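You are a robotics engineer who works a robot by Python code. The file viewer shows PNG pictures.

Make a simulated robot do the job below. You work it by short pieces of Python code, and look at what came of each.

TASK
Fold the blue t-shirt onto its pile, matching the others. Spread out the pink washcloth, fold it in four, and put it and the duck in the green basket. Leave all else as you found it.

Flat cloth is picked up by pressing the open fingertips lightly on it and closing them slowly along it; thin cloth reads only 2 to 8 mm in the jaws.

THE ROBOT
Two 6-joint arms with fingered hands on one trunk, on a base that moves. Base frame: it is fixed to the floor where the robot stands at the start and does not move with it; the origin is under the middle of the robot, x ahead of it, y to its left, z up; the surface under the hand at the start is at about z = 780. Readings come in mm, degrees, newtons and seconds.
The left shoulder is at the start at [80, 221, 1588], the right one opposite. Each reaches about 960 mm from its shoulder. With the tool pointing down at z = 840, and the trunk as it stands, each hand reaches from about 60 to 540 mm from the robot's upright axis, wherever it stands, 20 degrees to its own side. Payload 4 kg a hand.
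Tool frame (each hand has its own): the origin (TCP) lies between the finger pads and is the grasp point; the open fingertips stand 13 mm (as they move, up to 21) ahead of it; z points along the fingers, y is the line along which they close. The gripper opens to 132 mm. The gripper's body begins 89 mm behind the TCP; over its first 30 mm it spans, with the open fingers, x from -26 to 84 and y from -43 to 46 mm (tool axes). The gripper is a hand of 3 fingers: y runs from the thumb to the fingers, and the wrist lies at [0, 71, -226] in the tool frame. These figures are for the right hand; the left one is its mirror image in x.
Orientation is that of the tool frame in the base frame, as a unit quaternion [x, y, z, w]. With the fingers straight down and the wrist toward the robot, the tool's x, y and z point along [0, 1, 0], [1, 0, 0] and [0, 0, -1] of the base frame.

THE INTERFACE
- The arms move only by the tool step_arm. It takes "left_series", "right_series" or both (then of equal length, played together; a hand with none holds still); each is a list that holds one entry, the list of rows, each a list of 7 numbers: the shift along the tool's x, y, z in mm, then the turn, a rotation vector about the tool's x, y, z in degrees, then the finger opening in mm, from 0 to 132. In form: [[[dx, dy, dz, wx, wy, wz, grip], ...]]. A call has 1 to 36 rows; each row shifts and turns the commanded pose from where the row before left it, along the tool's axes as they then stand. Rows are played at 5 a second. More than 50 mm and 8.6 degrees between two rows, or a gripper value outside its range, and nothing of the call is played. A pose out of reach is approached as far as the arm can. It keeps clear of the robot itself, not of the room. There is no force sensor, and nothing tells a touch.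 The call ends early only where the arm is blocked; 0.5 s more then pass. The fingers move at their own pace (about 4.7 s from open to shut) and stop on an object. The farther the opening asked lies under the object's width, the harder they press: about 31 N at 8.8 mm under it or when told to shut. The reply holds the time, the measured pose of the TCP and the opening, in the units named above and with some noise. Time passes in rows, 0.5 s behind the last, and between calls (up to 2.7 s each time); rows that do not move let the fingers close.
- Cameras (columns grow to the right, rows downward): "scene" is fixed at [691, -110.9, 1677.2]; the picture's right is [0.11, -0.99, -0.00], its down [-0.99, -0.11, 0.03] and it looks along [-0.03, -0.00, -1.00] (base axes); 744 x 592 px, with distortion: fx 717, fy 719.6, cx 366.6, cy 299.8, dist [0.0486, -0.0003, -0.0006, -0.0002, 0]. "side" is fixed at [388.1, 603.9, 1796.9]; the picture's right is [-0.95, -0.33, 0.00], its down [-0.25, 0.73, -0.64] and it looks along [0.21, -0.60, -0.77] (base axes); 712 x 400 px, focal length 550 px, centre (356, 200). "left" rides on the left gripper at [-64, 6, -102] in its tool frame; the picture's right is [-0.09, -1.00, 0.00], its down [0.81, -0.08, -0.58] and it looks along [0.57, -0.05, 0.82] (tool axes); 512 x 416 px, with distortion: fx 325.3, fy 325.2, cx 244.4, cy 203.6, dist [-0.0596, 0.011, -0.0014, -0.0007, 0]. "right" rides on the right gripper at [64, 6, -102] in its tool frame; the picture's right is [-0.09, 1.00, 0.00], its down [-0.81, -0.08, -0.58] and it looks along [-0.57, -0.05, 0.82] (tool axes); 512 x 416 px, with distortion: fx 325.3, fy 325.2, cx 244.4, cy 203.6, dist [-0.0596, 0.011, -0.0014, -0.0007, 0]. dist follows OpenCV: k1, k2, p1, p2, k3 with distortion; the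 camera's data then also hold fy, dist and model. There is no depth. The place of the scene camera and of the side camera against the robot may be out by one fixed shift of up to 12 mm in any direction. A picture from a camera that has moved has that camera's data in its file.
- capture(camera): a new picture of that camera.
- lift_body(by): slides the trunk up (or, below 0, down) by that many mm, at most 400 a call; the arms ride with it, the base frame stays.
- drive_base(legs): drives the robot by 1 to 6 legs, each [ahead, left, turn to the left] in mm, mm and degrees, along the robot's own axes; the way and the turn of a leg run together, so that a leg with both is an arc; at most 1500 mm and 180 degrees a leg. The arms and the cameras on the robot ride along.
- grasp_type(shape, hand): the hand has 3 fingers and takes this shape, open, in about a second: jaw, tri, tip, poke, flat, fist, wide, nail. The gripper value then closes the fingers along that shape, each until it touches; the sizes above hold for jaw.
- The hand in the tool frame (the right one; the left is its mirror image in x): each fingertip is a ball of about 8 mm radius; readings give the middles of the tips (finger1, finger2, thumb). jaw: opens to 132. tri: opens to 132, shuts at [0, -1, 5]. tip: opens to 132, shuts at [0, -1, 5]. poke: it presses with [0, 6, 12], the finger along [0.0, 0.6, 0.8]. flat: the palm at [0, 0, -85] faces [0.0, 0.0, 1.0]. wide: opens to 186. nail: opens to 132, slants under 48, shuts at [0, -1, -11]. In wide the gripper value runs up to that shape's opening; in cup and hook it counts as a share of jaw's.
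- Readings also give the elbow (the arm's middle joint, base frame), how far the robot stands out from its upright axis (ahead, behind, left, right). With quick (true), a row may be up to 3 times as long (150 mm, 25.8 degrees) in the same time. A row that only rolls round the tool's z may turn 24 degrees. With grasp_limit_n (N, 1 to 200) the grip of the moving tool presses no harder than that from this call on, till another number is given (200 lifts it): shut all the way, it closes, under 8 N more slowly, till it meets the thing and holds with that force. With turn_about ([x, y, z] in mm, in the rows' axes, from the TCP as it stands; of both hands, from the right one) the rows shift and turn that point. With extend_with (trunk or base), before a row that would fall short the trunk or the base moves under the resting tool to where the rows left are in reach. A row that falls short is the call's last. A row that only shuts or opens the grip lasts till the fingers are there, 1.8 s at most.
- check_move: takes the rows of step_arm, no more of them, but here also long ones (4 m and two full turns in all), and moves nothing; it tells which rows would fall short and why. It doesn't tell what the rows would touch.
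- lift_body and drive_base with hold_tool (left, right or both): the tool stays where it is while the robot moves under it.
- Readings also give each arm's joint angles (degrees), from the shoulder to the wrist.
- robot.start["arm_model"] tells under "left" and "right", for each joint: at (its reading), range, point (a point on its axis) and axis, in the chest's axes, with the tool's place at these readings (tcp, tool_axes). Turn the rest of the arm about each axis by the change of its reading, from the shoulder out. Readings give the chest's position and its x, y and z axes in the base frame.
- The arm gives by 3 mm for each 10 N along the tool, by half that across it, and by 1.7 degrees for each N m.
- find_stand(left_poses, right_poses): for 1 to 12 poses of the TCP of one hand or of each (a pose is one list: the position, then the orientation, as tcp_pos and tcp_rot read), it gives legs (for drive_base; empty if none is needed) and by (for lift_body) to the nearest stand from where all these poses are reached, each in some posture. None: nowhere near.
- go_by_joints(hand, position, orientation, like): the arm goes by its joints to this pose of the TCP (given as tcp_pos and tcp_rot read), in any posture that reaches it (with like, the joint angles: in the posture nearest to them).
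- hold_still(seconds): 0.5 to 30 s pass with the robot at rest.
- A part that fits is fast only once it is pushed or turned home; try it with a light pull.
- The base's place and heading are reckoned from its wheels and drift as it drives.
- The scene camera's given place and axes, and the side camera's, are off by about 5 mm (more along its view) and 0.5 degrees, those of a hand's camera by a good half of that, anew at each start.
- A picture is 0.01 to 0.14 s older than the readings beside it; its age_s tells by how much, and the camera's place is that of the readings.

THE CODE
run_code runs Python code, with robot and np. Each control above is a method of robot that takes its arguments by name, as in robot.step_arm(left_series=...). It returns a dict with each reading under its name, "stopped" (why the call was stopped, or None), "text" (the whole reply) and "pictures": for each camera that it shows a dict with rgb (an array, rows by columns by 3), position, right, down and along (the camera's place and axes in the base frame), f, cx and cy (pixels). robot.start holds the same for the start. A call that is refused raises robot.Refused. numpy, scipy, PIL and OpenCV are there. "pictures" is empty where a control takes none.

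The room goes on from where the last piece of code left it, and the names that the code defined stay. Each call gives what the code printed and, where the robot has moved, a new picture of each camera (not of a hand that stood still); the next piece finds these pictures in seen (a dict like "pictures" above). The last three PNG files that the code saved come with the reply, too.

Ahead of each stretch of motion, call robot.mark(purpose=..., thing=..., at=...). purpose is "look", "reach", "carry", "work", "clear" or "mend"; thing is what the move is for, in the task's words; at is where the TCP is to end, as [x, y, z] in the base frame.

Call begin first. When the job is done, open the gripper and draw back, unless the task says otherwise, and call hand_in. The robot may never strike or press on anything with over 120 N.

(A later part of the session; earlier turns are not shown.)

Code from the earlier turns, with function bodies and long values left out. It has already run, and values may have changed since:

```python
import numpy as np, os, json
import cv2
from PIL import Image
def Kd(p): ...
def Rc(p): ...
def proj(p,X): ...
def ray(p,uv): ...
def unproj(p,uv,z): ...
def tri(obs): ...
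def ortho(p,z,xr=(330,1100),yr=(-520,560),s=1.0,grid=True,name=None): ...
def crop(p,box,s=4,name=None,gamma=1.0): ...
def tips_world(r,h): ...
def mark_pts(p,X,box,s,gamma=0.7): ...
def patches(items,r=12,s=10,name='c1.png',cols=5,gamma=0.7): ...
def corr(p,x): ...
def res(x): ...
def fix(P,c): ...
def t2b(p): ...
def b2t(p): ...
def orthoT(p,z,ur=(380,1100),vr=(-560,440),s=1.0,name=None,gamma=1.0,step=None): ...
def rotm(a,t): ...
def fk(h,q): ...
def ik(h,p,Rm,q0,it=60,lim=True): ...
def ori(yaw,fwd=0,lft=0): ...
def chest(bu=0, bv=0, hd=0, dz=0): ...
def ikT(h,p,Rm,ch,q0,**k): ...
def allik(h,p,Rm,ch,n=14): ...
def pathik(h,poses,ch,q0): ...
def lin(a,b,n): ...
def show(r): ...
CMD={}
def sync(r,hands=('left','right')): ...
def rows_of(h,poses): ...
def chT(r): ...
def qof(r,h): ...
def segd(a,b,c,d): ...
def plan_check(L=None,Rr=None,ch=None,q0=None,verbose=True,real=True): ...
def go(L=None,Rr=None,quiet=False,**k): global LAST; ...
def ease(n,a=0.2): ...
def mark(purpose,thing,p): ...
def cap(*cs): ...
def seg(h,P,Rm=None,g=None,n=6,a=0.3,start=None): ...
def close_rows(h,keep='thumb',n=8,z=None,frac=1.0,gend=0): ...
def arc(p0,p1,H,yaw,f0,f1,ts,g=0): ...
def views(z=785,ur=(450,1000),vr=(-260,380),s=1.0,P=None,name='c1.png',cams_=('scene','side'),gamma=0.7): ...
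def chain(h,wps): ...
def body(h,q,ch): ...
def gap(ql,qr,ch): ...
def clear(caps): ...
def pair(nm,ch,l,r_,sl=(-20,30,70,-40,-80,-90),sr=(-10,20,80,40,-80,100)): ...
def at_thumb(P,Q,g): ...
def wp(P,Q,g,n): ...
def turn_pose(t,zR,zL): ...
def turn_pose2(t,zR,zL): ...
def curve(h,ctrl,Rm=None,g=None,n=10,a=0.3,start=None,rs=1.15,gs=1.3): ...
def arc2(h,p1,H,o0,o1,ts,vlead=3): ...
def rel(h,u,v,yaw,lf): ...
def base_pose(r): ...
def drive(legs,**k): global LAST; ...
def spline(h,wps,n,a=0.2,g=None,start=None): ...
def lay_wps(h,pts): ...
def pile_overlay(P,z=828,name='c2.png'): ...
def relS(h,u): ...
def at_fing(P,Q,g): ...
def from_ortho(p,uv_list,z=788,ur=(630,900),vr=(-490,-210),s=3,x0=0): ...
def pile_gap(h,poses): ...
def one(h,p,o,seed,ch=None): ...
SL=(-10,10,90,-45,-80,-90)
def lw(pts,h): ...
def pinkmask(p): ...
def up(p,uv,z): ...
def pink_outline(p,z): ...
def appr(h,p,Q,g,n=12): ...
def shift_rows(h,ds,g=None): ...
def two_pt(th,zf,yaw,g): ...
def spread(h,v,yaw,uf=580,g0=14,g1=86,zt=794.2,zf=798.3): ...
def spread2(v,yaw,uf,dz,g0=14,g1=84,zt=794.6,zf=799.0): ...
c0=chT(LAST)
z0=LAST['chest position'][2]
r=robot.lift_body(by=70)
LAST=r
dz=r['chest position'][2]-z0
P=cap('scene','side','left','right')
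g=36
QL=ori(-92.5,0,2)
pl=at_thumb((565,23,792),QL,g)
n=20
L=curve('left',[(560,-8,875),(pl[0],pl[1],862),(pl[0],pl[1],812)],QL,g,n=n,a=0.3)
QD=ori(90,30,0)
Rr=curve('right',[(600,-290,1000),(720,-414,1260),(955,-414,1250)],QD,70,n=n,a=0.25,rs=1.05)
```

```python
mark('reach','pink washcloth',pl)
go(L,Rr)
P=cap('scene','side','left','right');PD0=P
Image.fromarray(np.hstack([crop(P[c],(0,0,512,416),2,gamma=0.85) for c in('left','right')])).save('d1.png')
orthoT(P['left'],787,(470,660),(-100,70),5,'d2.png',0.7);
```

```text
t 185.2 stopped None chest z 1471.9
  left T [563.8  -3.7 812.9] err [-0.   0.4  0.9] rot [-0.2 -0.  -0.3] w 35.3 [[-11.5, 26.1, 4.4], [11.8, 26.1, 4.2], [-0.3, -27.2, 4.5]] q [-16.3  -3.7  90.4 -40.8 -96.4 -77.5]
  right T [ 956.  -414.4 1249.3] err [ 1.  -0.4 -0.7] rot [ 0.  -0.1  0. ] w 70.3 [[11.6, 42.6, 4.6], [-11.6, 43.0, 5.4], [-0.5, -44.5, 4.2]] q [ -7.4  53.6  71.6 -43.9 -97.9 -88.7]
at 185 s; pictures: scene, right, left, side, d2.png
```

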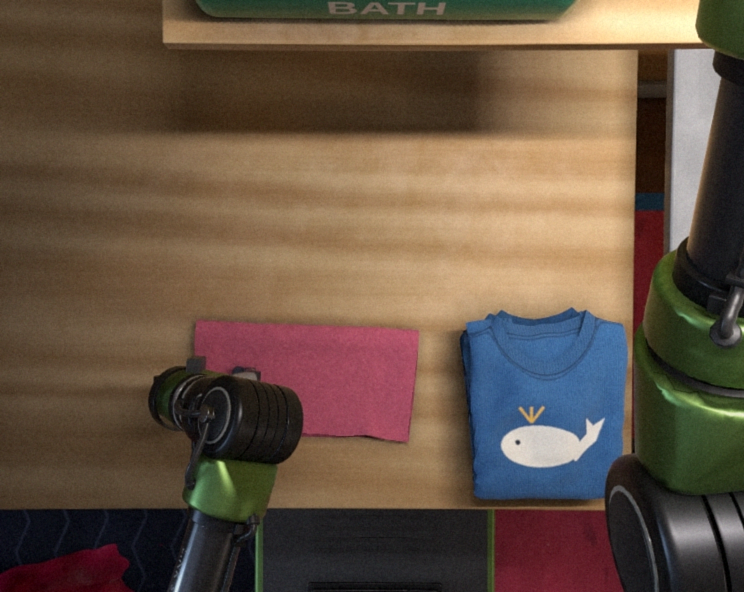

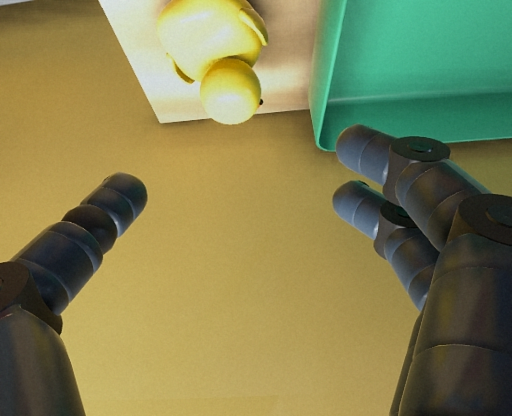

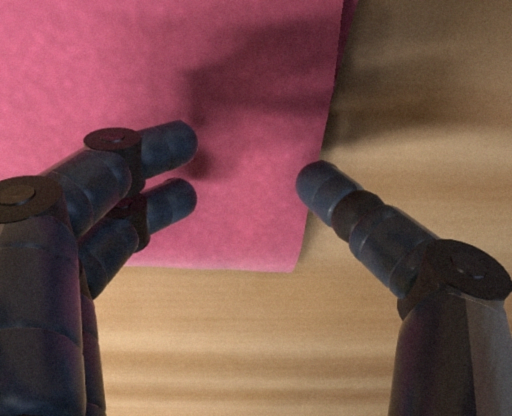

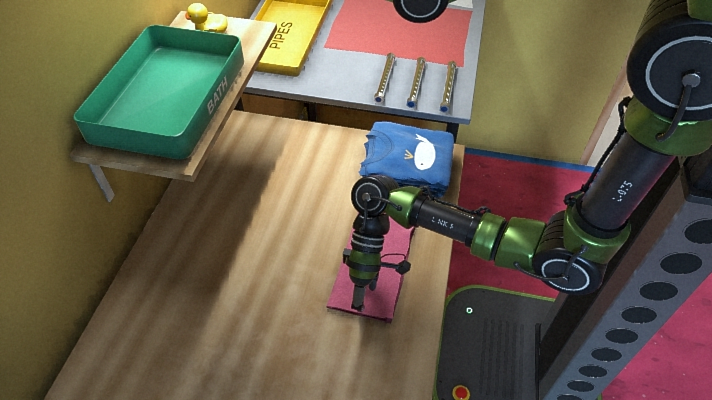

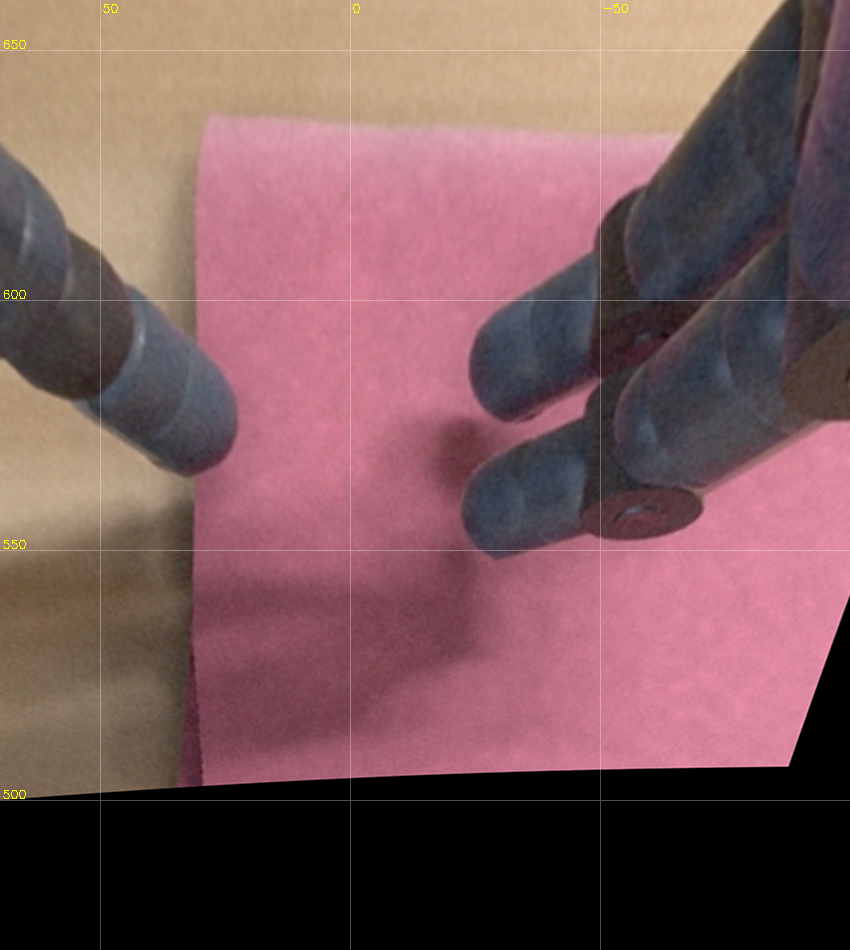

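```python
pl=at_thumb((565,25,792),QL,g);pl[2]=795.3
L=[(pl+[0,-0.5,9],QL,g),(pl+[0,0,3.5],QL,g),(pl.copy(),QL,g)]
sv=list(CMD['left']);CMD['left']=[pl,QL,g]
L+=close_rows('left','fingers',n=10);CMD['left']=sv
go(L)
P=cap('scene','side','left')
Image.fromarray(np.hstack([crop(P['left'],(60,0,460,330),3,gamma=0.65),cv2.resize(crop(P['side'],(315,250,415,332),12,gamma=0.7),(1207,990))])).save('d1.png')
Image.fromarray(np.hstack([orthoT(P[c],787,(460,680),(-290,70),2.5,None,0.7) for c in('scene','side')])).save('d2.png')
```

```text
t 188.1 stopped None chest z 1471.9
  left T [563.3 -19.2 798.6] err [0.3 0.9 3.3] rot [-0.  -0.  -0.3] w 15.4 [[-12.3, 9.5, 1.9], [12.1, 10.1, 3.3], [0.2, -8.6, 0.5]] q [-18.8  -2.5  86.6 -40.3 -96.1 -74. ]
at 188 s; pictures: scene, left, side, d2.png
```

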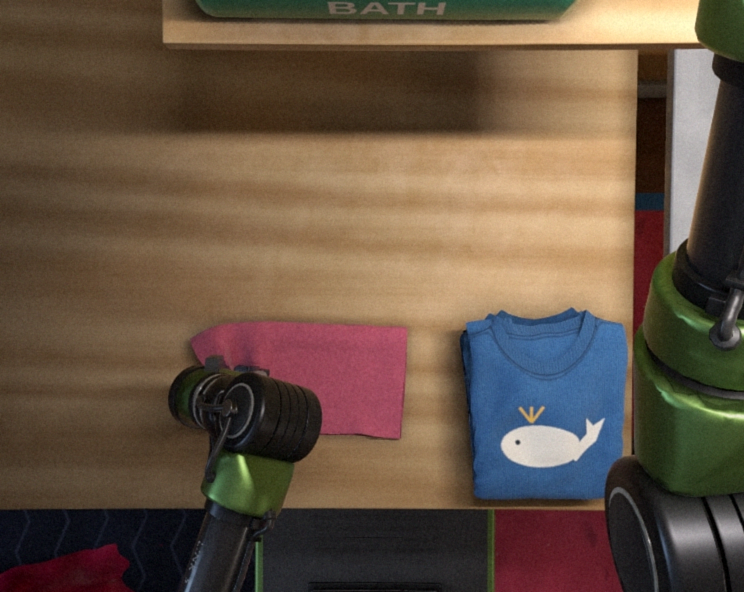

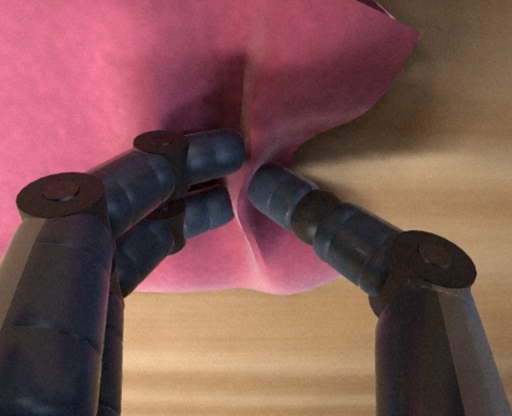

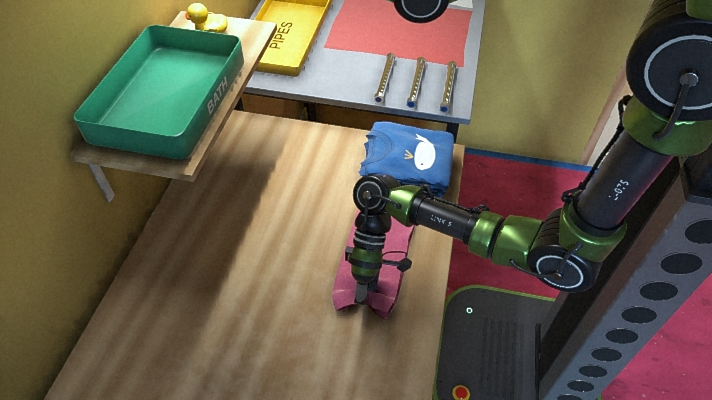

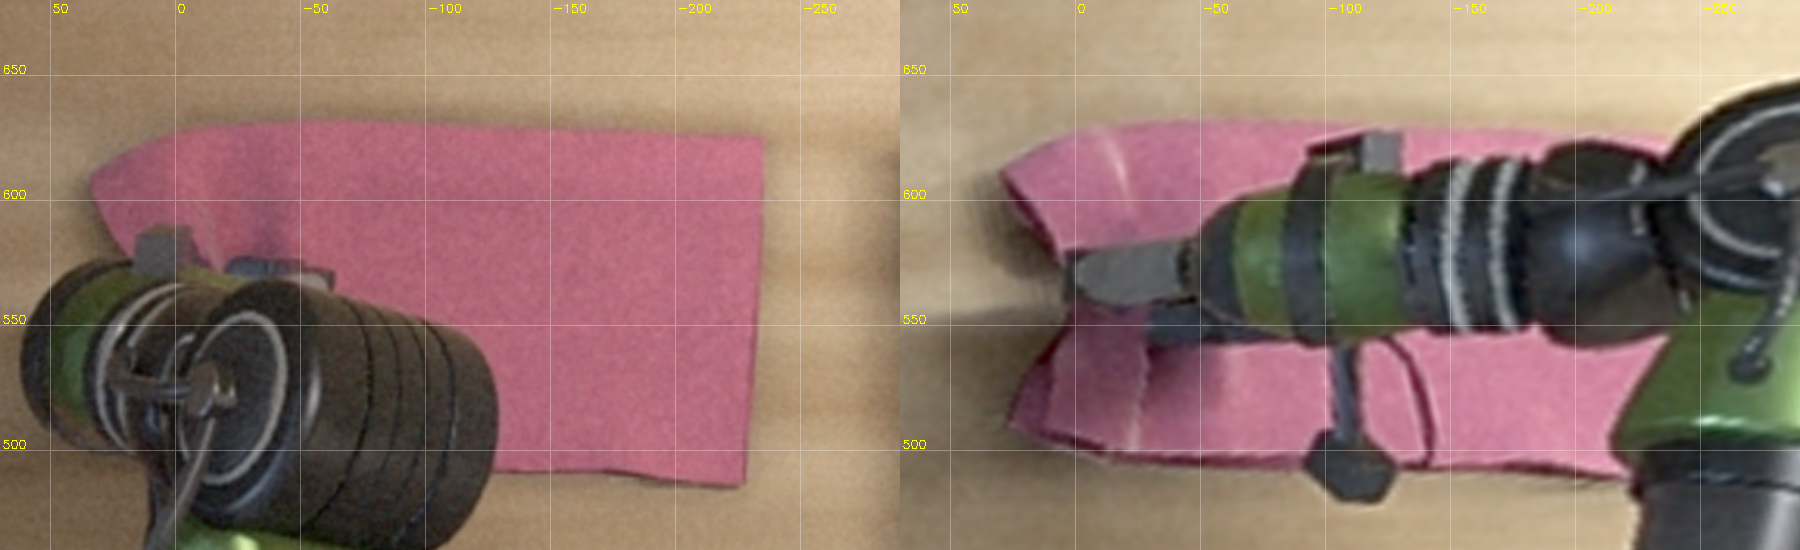

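View /workdir/runs/start0/d1.png

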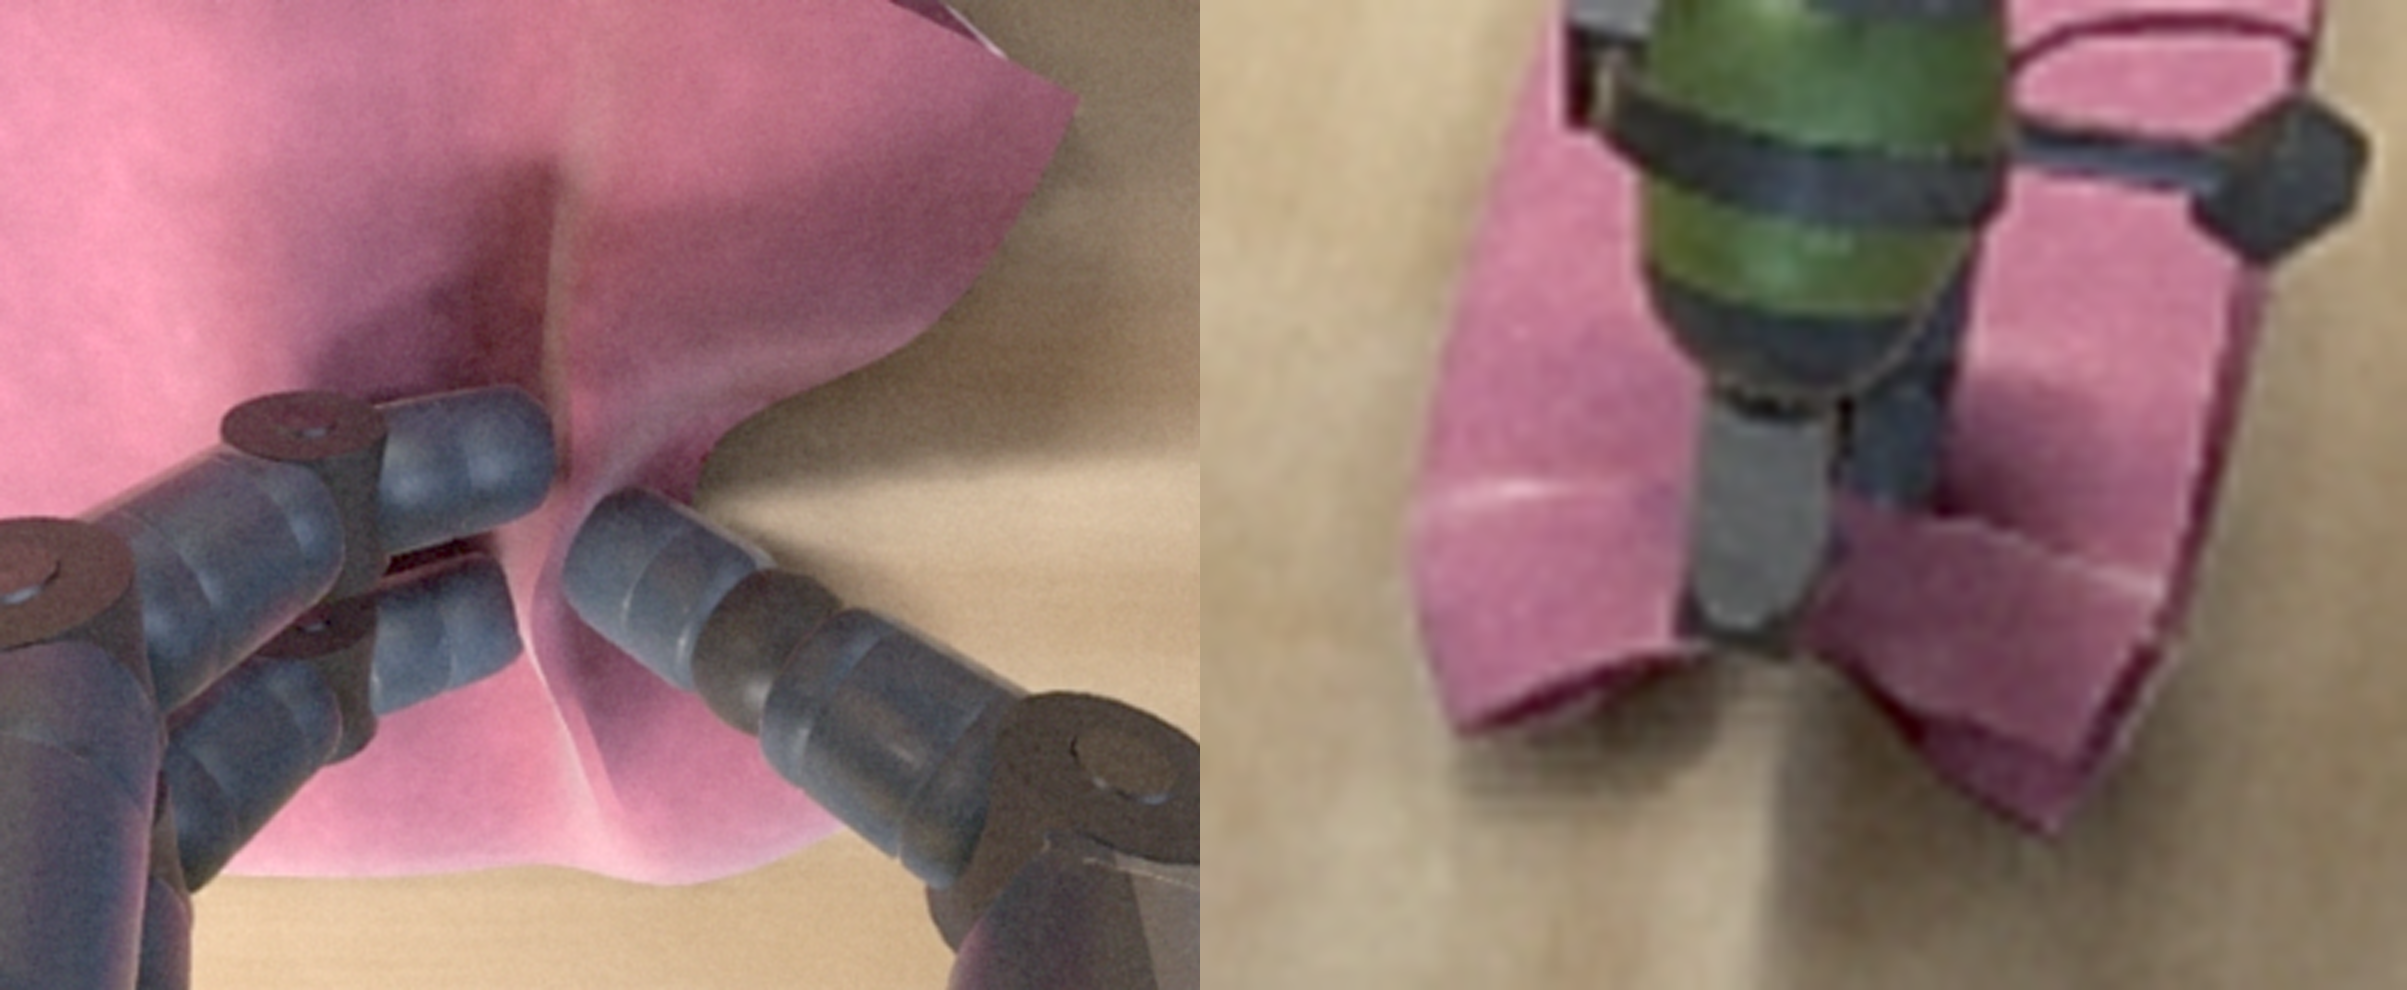

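```python
O=pink_outline(P['scene'],787)
for v in (-60,-100,-140,-170,-200,-222):
    s=O[np.abs(O[:,1]-v)<2]
    if len(s):print('v',v,s[:,0].min().round(1),s[:,0].max().round(1))
for u in (495,520,560,600,620):
    s=O[np.abs(O[:,0]-u)<2];print('u',u,s[:,1].min().round(1),s[:,1].max().round(1))
def arcv(h,p1,H,o0,o1,ts,p0=None):
    p0=CMD[h][0].copy() if p0 is None else np.array(p0,float);p1=np.array(p1,float);out=[]
    for t in ts:
        c=(1-np.cos(np.pi*t))/2; c=0.6*c+0.4*t
        p=p0+(p1-p0)*c; p[2]+=H*np.sin(np.pi*t)
        out.append((p,ori(*(np.array(o0)+(np.array(o1)-np.array(o0))*t)),0))
    return out
for o1 in [(-92.5,0,6),(-92.5,3,9),(-92.5,6,12)]:
    L=arcv('left',(559.5,-169,815),60,(-92.5,0,2),o1,ease(15,0.25),p0=CMD['left'][0]+[0,0,2])
    q=plan_check(L,real=False)
```

```text
v -60 573.6 629.6
v -100 553.7 628.4
v -140 492.5 627.2
v -170 492.6 626.1
v -200 488.9 624.9
v -222 487.7 624.9
u 495 -227.6 -128.8
u 520 -228.8 -130.0
u 560 -232.4 -73.8
u 600 -233.5 30.6
u 620 -233.5 16.9
left n 15 ikerr 0.0 qmin [ -39.7   -2.    72.9  -41.6 -114.4  -75.1] qmax [-19.   10.4  93.4 -37.6 -96.5 -57.7] dq 4 {'shelf': 271, 'box': 330, 'table': 33} step 19.5 0.4
arm-arm 162 at row 10
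left n 15 ikerr 0.0 qmin [ -41.8   -2.1   71.9  -43.1 -114.5  -74.4] qmax [-19.   10.4  93.4 -40.3 -96.5 -54.8] dq 4 {'shelf': 273, 'box': 330, 'table': 33} step 19.5 0.7
arm-arm 159 at row 9
left n 15 ikerr 0.0 qmin [ -43.8   -2.2   70.5  -45.  -114.8  -73.9] qmax [-19.1  10.5  93.3 -40.3 -96.5 -51.8] dq 4 {'shelf': 273, 'box': 330, 'table': 33} step 19.5 1.0
arm-arm 157 at row 9
at 188 s; pictures: none, as the robot has not moved
```

```python
ts=ease(15,0.25)
L=arcv('left',(559.5,-169,815),60,(-92.5,0,2),(-92.5,0,2),ts,p0=CMD['left'][0]+[0,0,2])
L=[(p,ori(-92.5,3*t,2+5*t**3),0) for (p,_,_),t in zip(L,ts)]
q=plan_check(L,real=False)
mark('work','pink washcloth',L[-1][0])
go(L)
P=cap('scene','side','left')
Image.fromarray(np.hstack([crop(P['left'],(0,0,512,416),2,gamma=0.65),cv2.resize(crop(P['side'],(325,195,435,290),9,gamma=0.7),(963,832))])).save('e1.png')
Image.fromarray(np.hstack([orthoT(P[c],792,(460,680),(-290,-40),3,None,0.7) for c in('scene','side')])).save('e2.png')
```

```text
left n 15 ikerr 0.1 qmin [ -41.1   -2.3   73.8  -40.8 -113.1  -74.9] qmax [-19.    9.4  94.6 -39.3 -96.5 -55.3] dq 4 {'shelf': 273, 'box': 330, 'table': 33} step 19.5 0.9
arm-arm 162 at row 10
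t 191.3 stopped None chest z 1471.9
  left T [ 558.6 -169.5  817.1] err [-0.9 -0.5  2.1] rot [-0.2  0.2 -0.1] w 14.7 [[-12.3, 9.5, 1.9], [12.1, 10.1, 3.3], [-0.3, -7.7, 0.1]] q [ -41.2    8.6   75.5  -39.2 -110.9  -55.7]
at 191 s; pictures: scene, left, side, e1.png, e2.png
```

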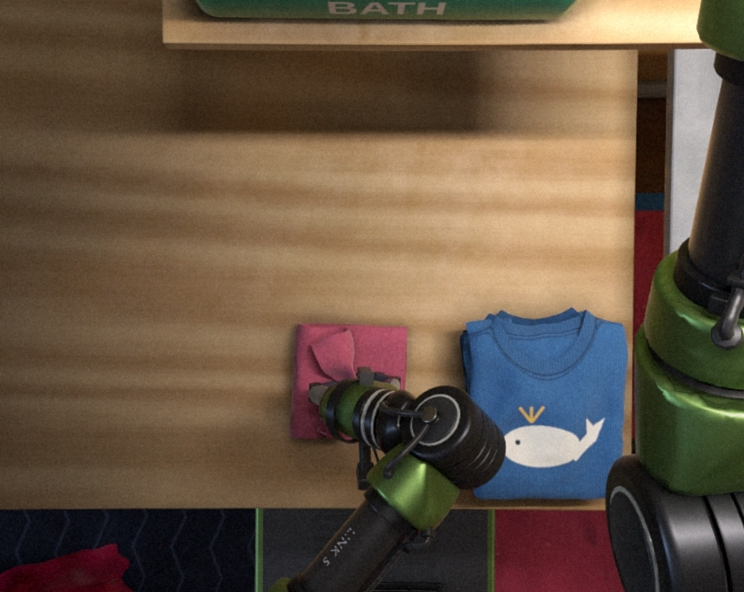

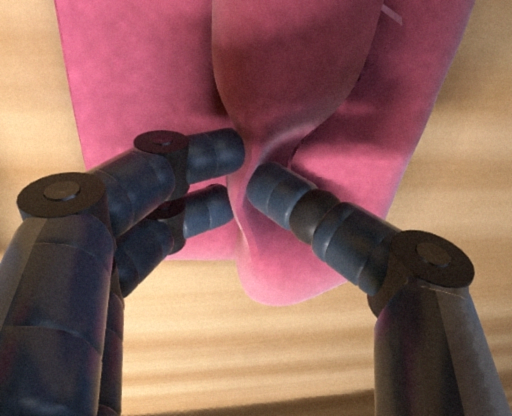

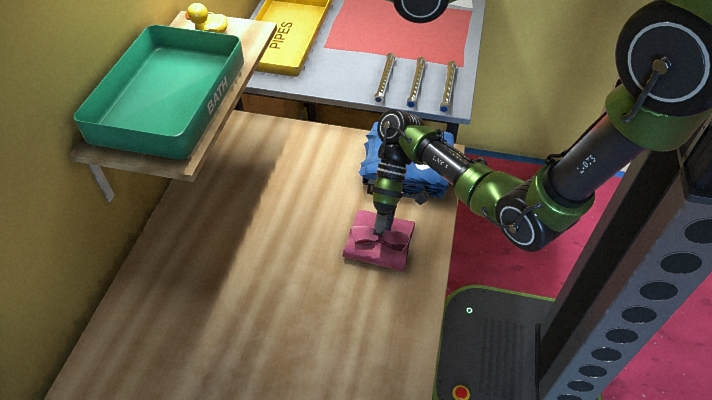

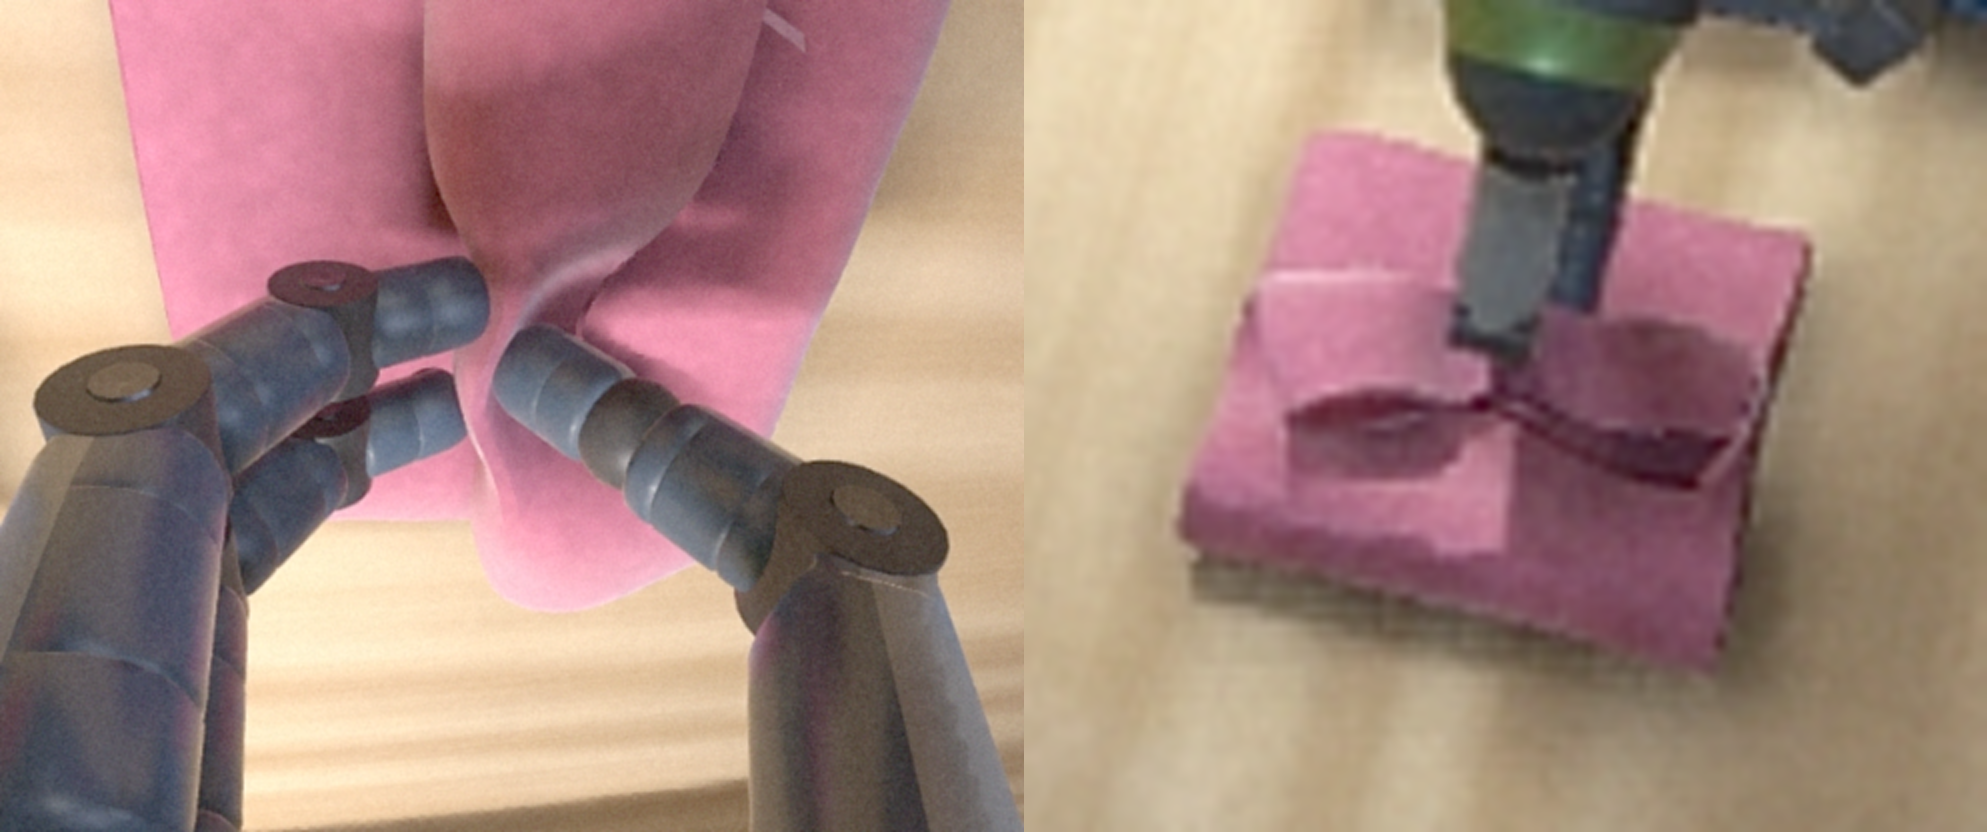

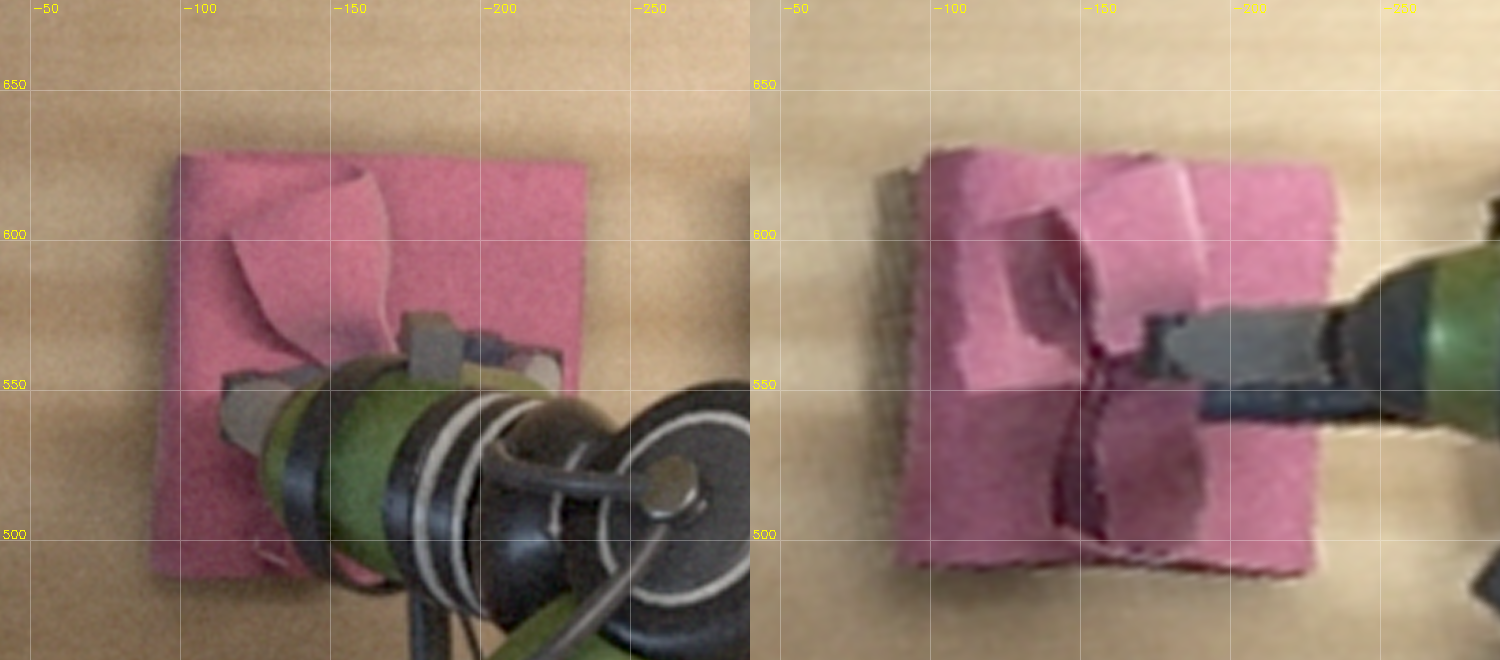

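```python
rows=[(-164,815.5,8,4),(-166,815,14,0),(-169,814,20,-4),(-174,813.5,26,-8),(-181,813,32,-11),(-190,812.5,38,-13),(-200,812,38,-14),(-209,812,38,-14),(-215,816,38,-14),(-215,832,38,-14),(-205,853,38,-14),(-192,864,38,-14)]
L=[]
for i,(v,z,g_,t) in enumerate(rows):
    Q=ori(-92.5,3*max(0,1-(i+1)/5),t);L.append((at_thumb((559.8+0.043*(v+162),v,z),Q,g_),Q,g_))
for p,Q,g_ in L: print(p.round(1),(p+Q@np.array([0,8+g_/2,5.2])).round(1),round(pile_gap('left',[(p,Q,g_)])))
q=plan_check(L,real=False)
```

```text
[ 559.  -176.2  818.4] [ 558.8 -187.8  812.4] 55
[ 558.8 -182.   819.3] [ 558.3 -197.   814.1] 51
[ 558.6 -187.6  819.6] [ 557.9 -205.9  815.6] 48
[ 558.3 -195.2  820.8] [ 557.4 -216.7  818.6] 44
[ 557.9 -204.7  822. ] [ 556.8 -229.2  821.5] 38
[ 557.4 -216.3  823. ] [ 556.2 -243.7  824. ] 29
[ 556.9 -226.1  822.9] [ 555.8 -253.5  824.4] 19
[ 556.6 -235.1  822.9] [ 555.4 -262.5  824.4] 10
[ 556.3 -241.1  826.9] [ 555.1 -268.5  828.4] 5
[ 556.3 -241.1  842.9] [ 555.1 -268.5  844.4] 13
[ 556.7 -231.1  863.9] [ 555.6 -258.5  865.4] 34
[ 557.3 -218.1  874.9] [ 556.1 -245.5  876.4] 50
left n 12 ikerr 0.1 qmin [ -40.5    5.6   76.1  -37.  -111.   -61.5] qmax [ -36.5    8.7   92.2  -21.6 -103.   -55.6] dq 5 {'shelf': 273, 'box': 334, 'table': 50} step 23.3 4.0
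arm-arm 129 at row 11
at 191 s; pictures: none, as the robot has not moved
```

```python
rows=[(-164,815.5,8,4),(-166,815,14,0),(-169,814,20,-4),(-174,813.5,26,-8),(-181,813,31,-11),(-190,812.5,34,-13),(-199,812,34,-14),(-206,813,34,-14),(-209,821,34,-14),(-206,837,34,-14),(-192,853,34,-14),(-175,860,34,-14)]
L=[]
for i,(v,z,g_,t) in enumerate(rows):
    Q=ori(-92.5,3*max(0,1-(i+1)/5),t);L.append((at_thumb((559.8+0.043*(v+162),v,z),Q,g_),Q,g_))
print(pile_gap('left',L))
mark('work','pink washcloth',L[7][0])
go(L)
P=cap('scene','side','left')
Image.fromarray(np.hstack([crop(P['left'],(0,0,512,416),2,gamma=0.65),cv2.resize(crop(P['side'],(325,195,435,290),9,gamma=0.7),(963,832))])).save('e1.png')
Image.fromarray(np.hstack([orthoT(P[c],794,(460,680),(-290,-60),2.8,None,0.7) for c in('scene','side','left')])).save('e2.png')
```

```text
14.820736966976646
t 194.2 stopped None chest z 1471.9
  left T [ 557.2 -199.1  872.2] err [-0.9  0.1  1.7] rot [-0.2  0.1 -0.1] w 35.0 [[-12.1, 23.4, 5.5], [12.6, 24.8, 4.6], [-0.1, -25.6, 4.0]] q [ -34.7    3.5   94.4  -23.6 -110.2  -63.5]
at 194 s; pictures: scene, left, side, e1.png, e2.png
```

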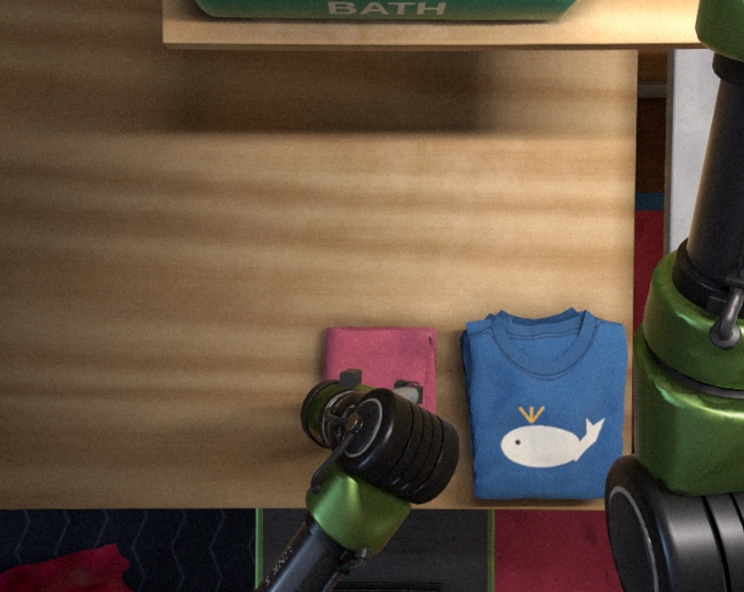

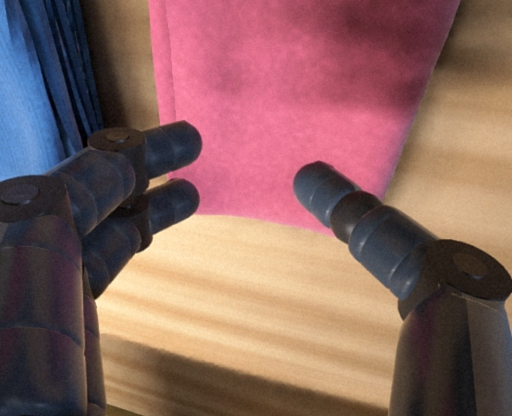

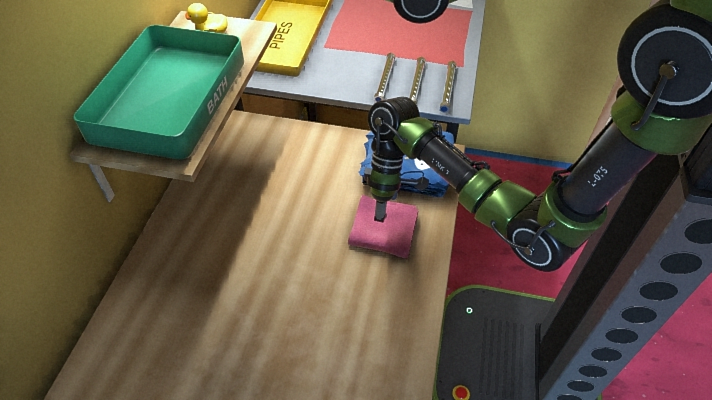

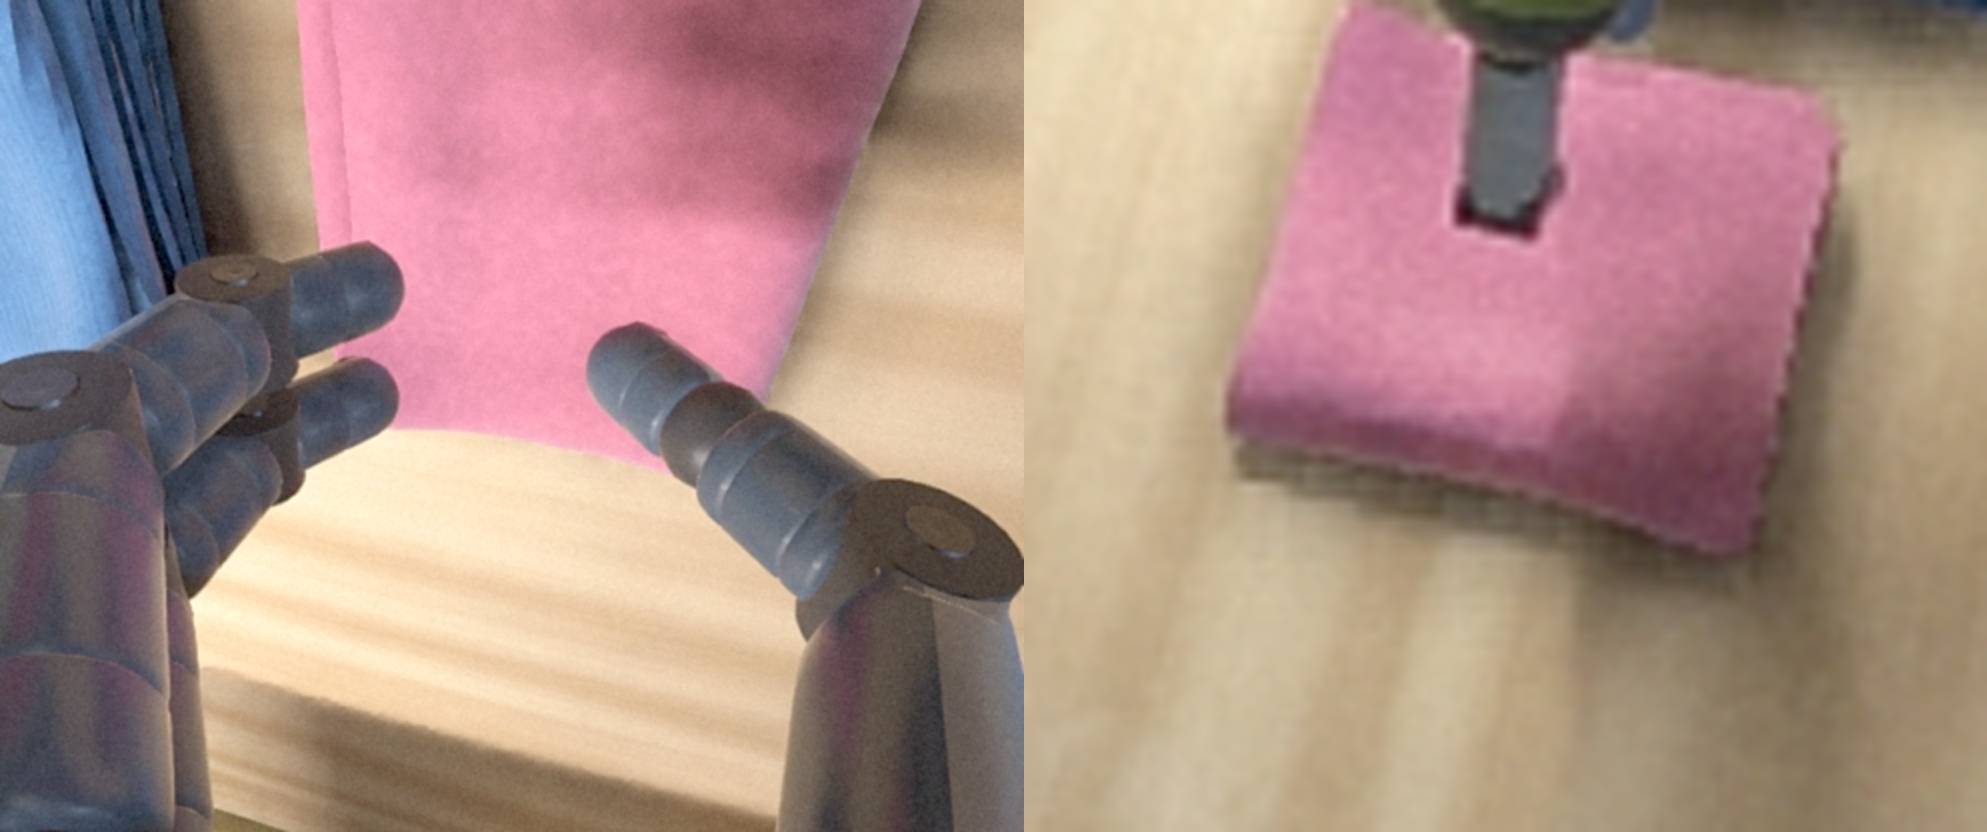

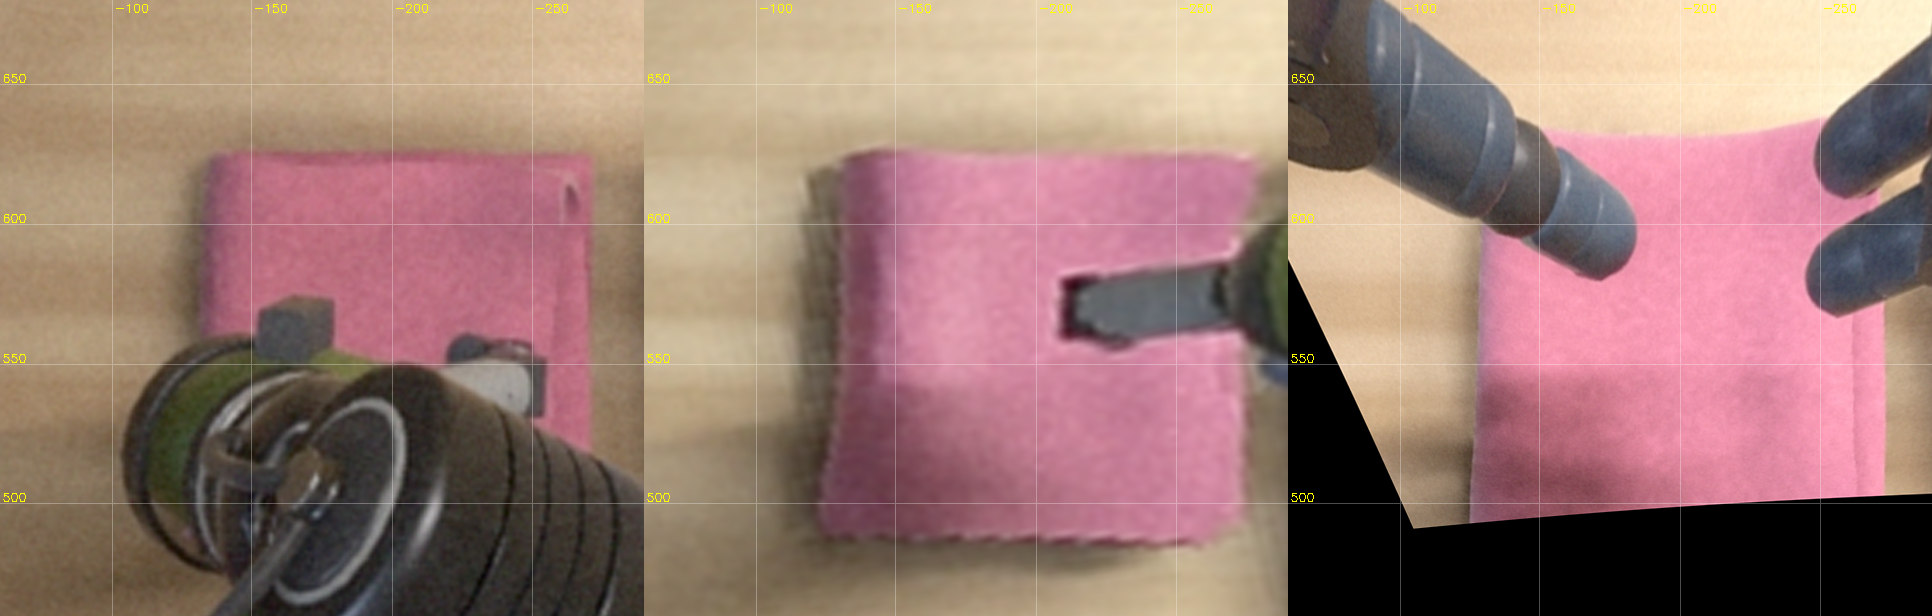

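```python
def two_ptv(th,zf,yaw,g):
    d=np.array([0,17+g,0.9])
    from scipy.optimize import brentq
    t=brentq(lambda t:(ori(yaw,0,t)@d)[2]-(zf-th[2]),-40,40)
    Q=ori(yaw,0,t);return (at_thumb(th,Q,g),Q,g),t
(pe,QN,g),t=two_ptv((556.8,-118.5,787.6),799.8,-93,28);print(pe,t,pe+QN@np.array([0,8+g/2,5.2]))
L=curve('left',[(557,-160,868),(pe[0],pe[1]+1,850),(pe[0],pe[1]+1,pe[2]+12)],QN,g,n=8,a=0.3)
L+=[(pe+[0,0.5,4],QN,g),(pe.copy(),QN,g)]
q=plan_check(L,real=False)
mark('reach','pink washcloth',pe)
go(L)
P=cap('scene','side','left')
print([b2t(t) for t in tips_world(LAST,'left')])
Image.fromarray(np.hstack([crop(P['left'],(0,0,512,416),2,gamma=0.65),cv2.resize(crop(P['side'],(330,180,440,275),9,gamma=0.7),(963,832))])).save('e1.png')
Image.fromarray(np.hstack([orthoT(P[c],794,(460,680),(-290,-60),2.8,None,0.7) for c in('scene','side','left')])).save('e2.png')
```

```text
[ 555.6 -139.2  798.4] -16.896637702308727 [ 554.4 -161.8  799.8]
left n 10 ikerr 0.0 qmin [ -34.    -1.6   87.1  -23.6 -109.5  -68.9] qmax [-25.4   3.7  95.8 -21.7 -94.3 -63.8] dq 3 {'shelf': 275, 'box': 330, 'table': 27} step 17.1 0.6
arm-arm 147 at row 0
t 196.8 stopped None chest z 1472.0
  left T [ 554.7 -138.7  801.2] err [-0.9  0.5  2.8] rot [-0.2 -0.  -0.3] w 27.6 [[-12.1, 21.8, 4.4], [12.0, 21.2, 4.0], [-0.4, -22.8, 4.0]] q [-25.6  -1.7  88.5 -21.6 -94.7 -67.6]
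[array([ 541.3, -160.1,  803.2]), array([ 565.4, -160.7,  803.8]), array([ 555.6, -118.1,  790.7])]
at 197 s; pictures: scene, left, side, e1.png, e2.png
```

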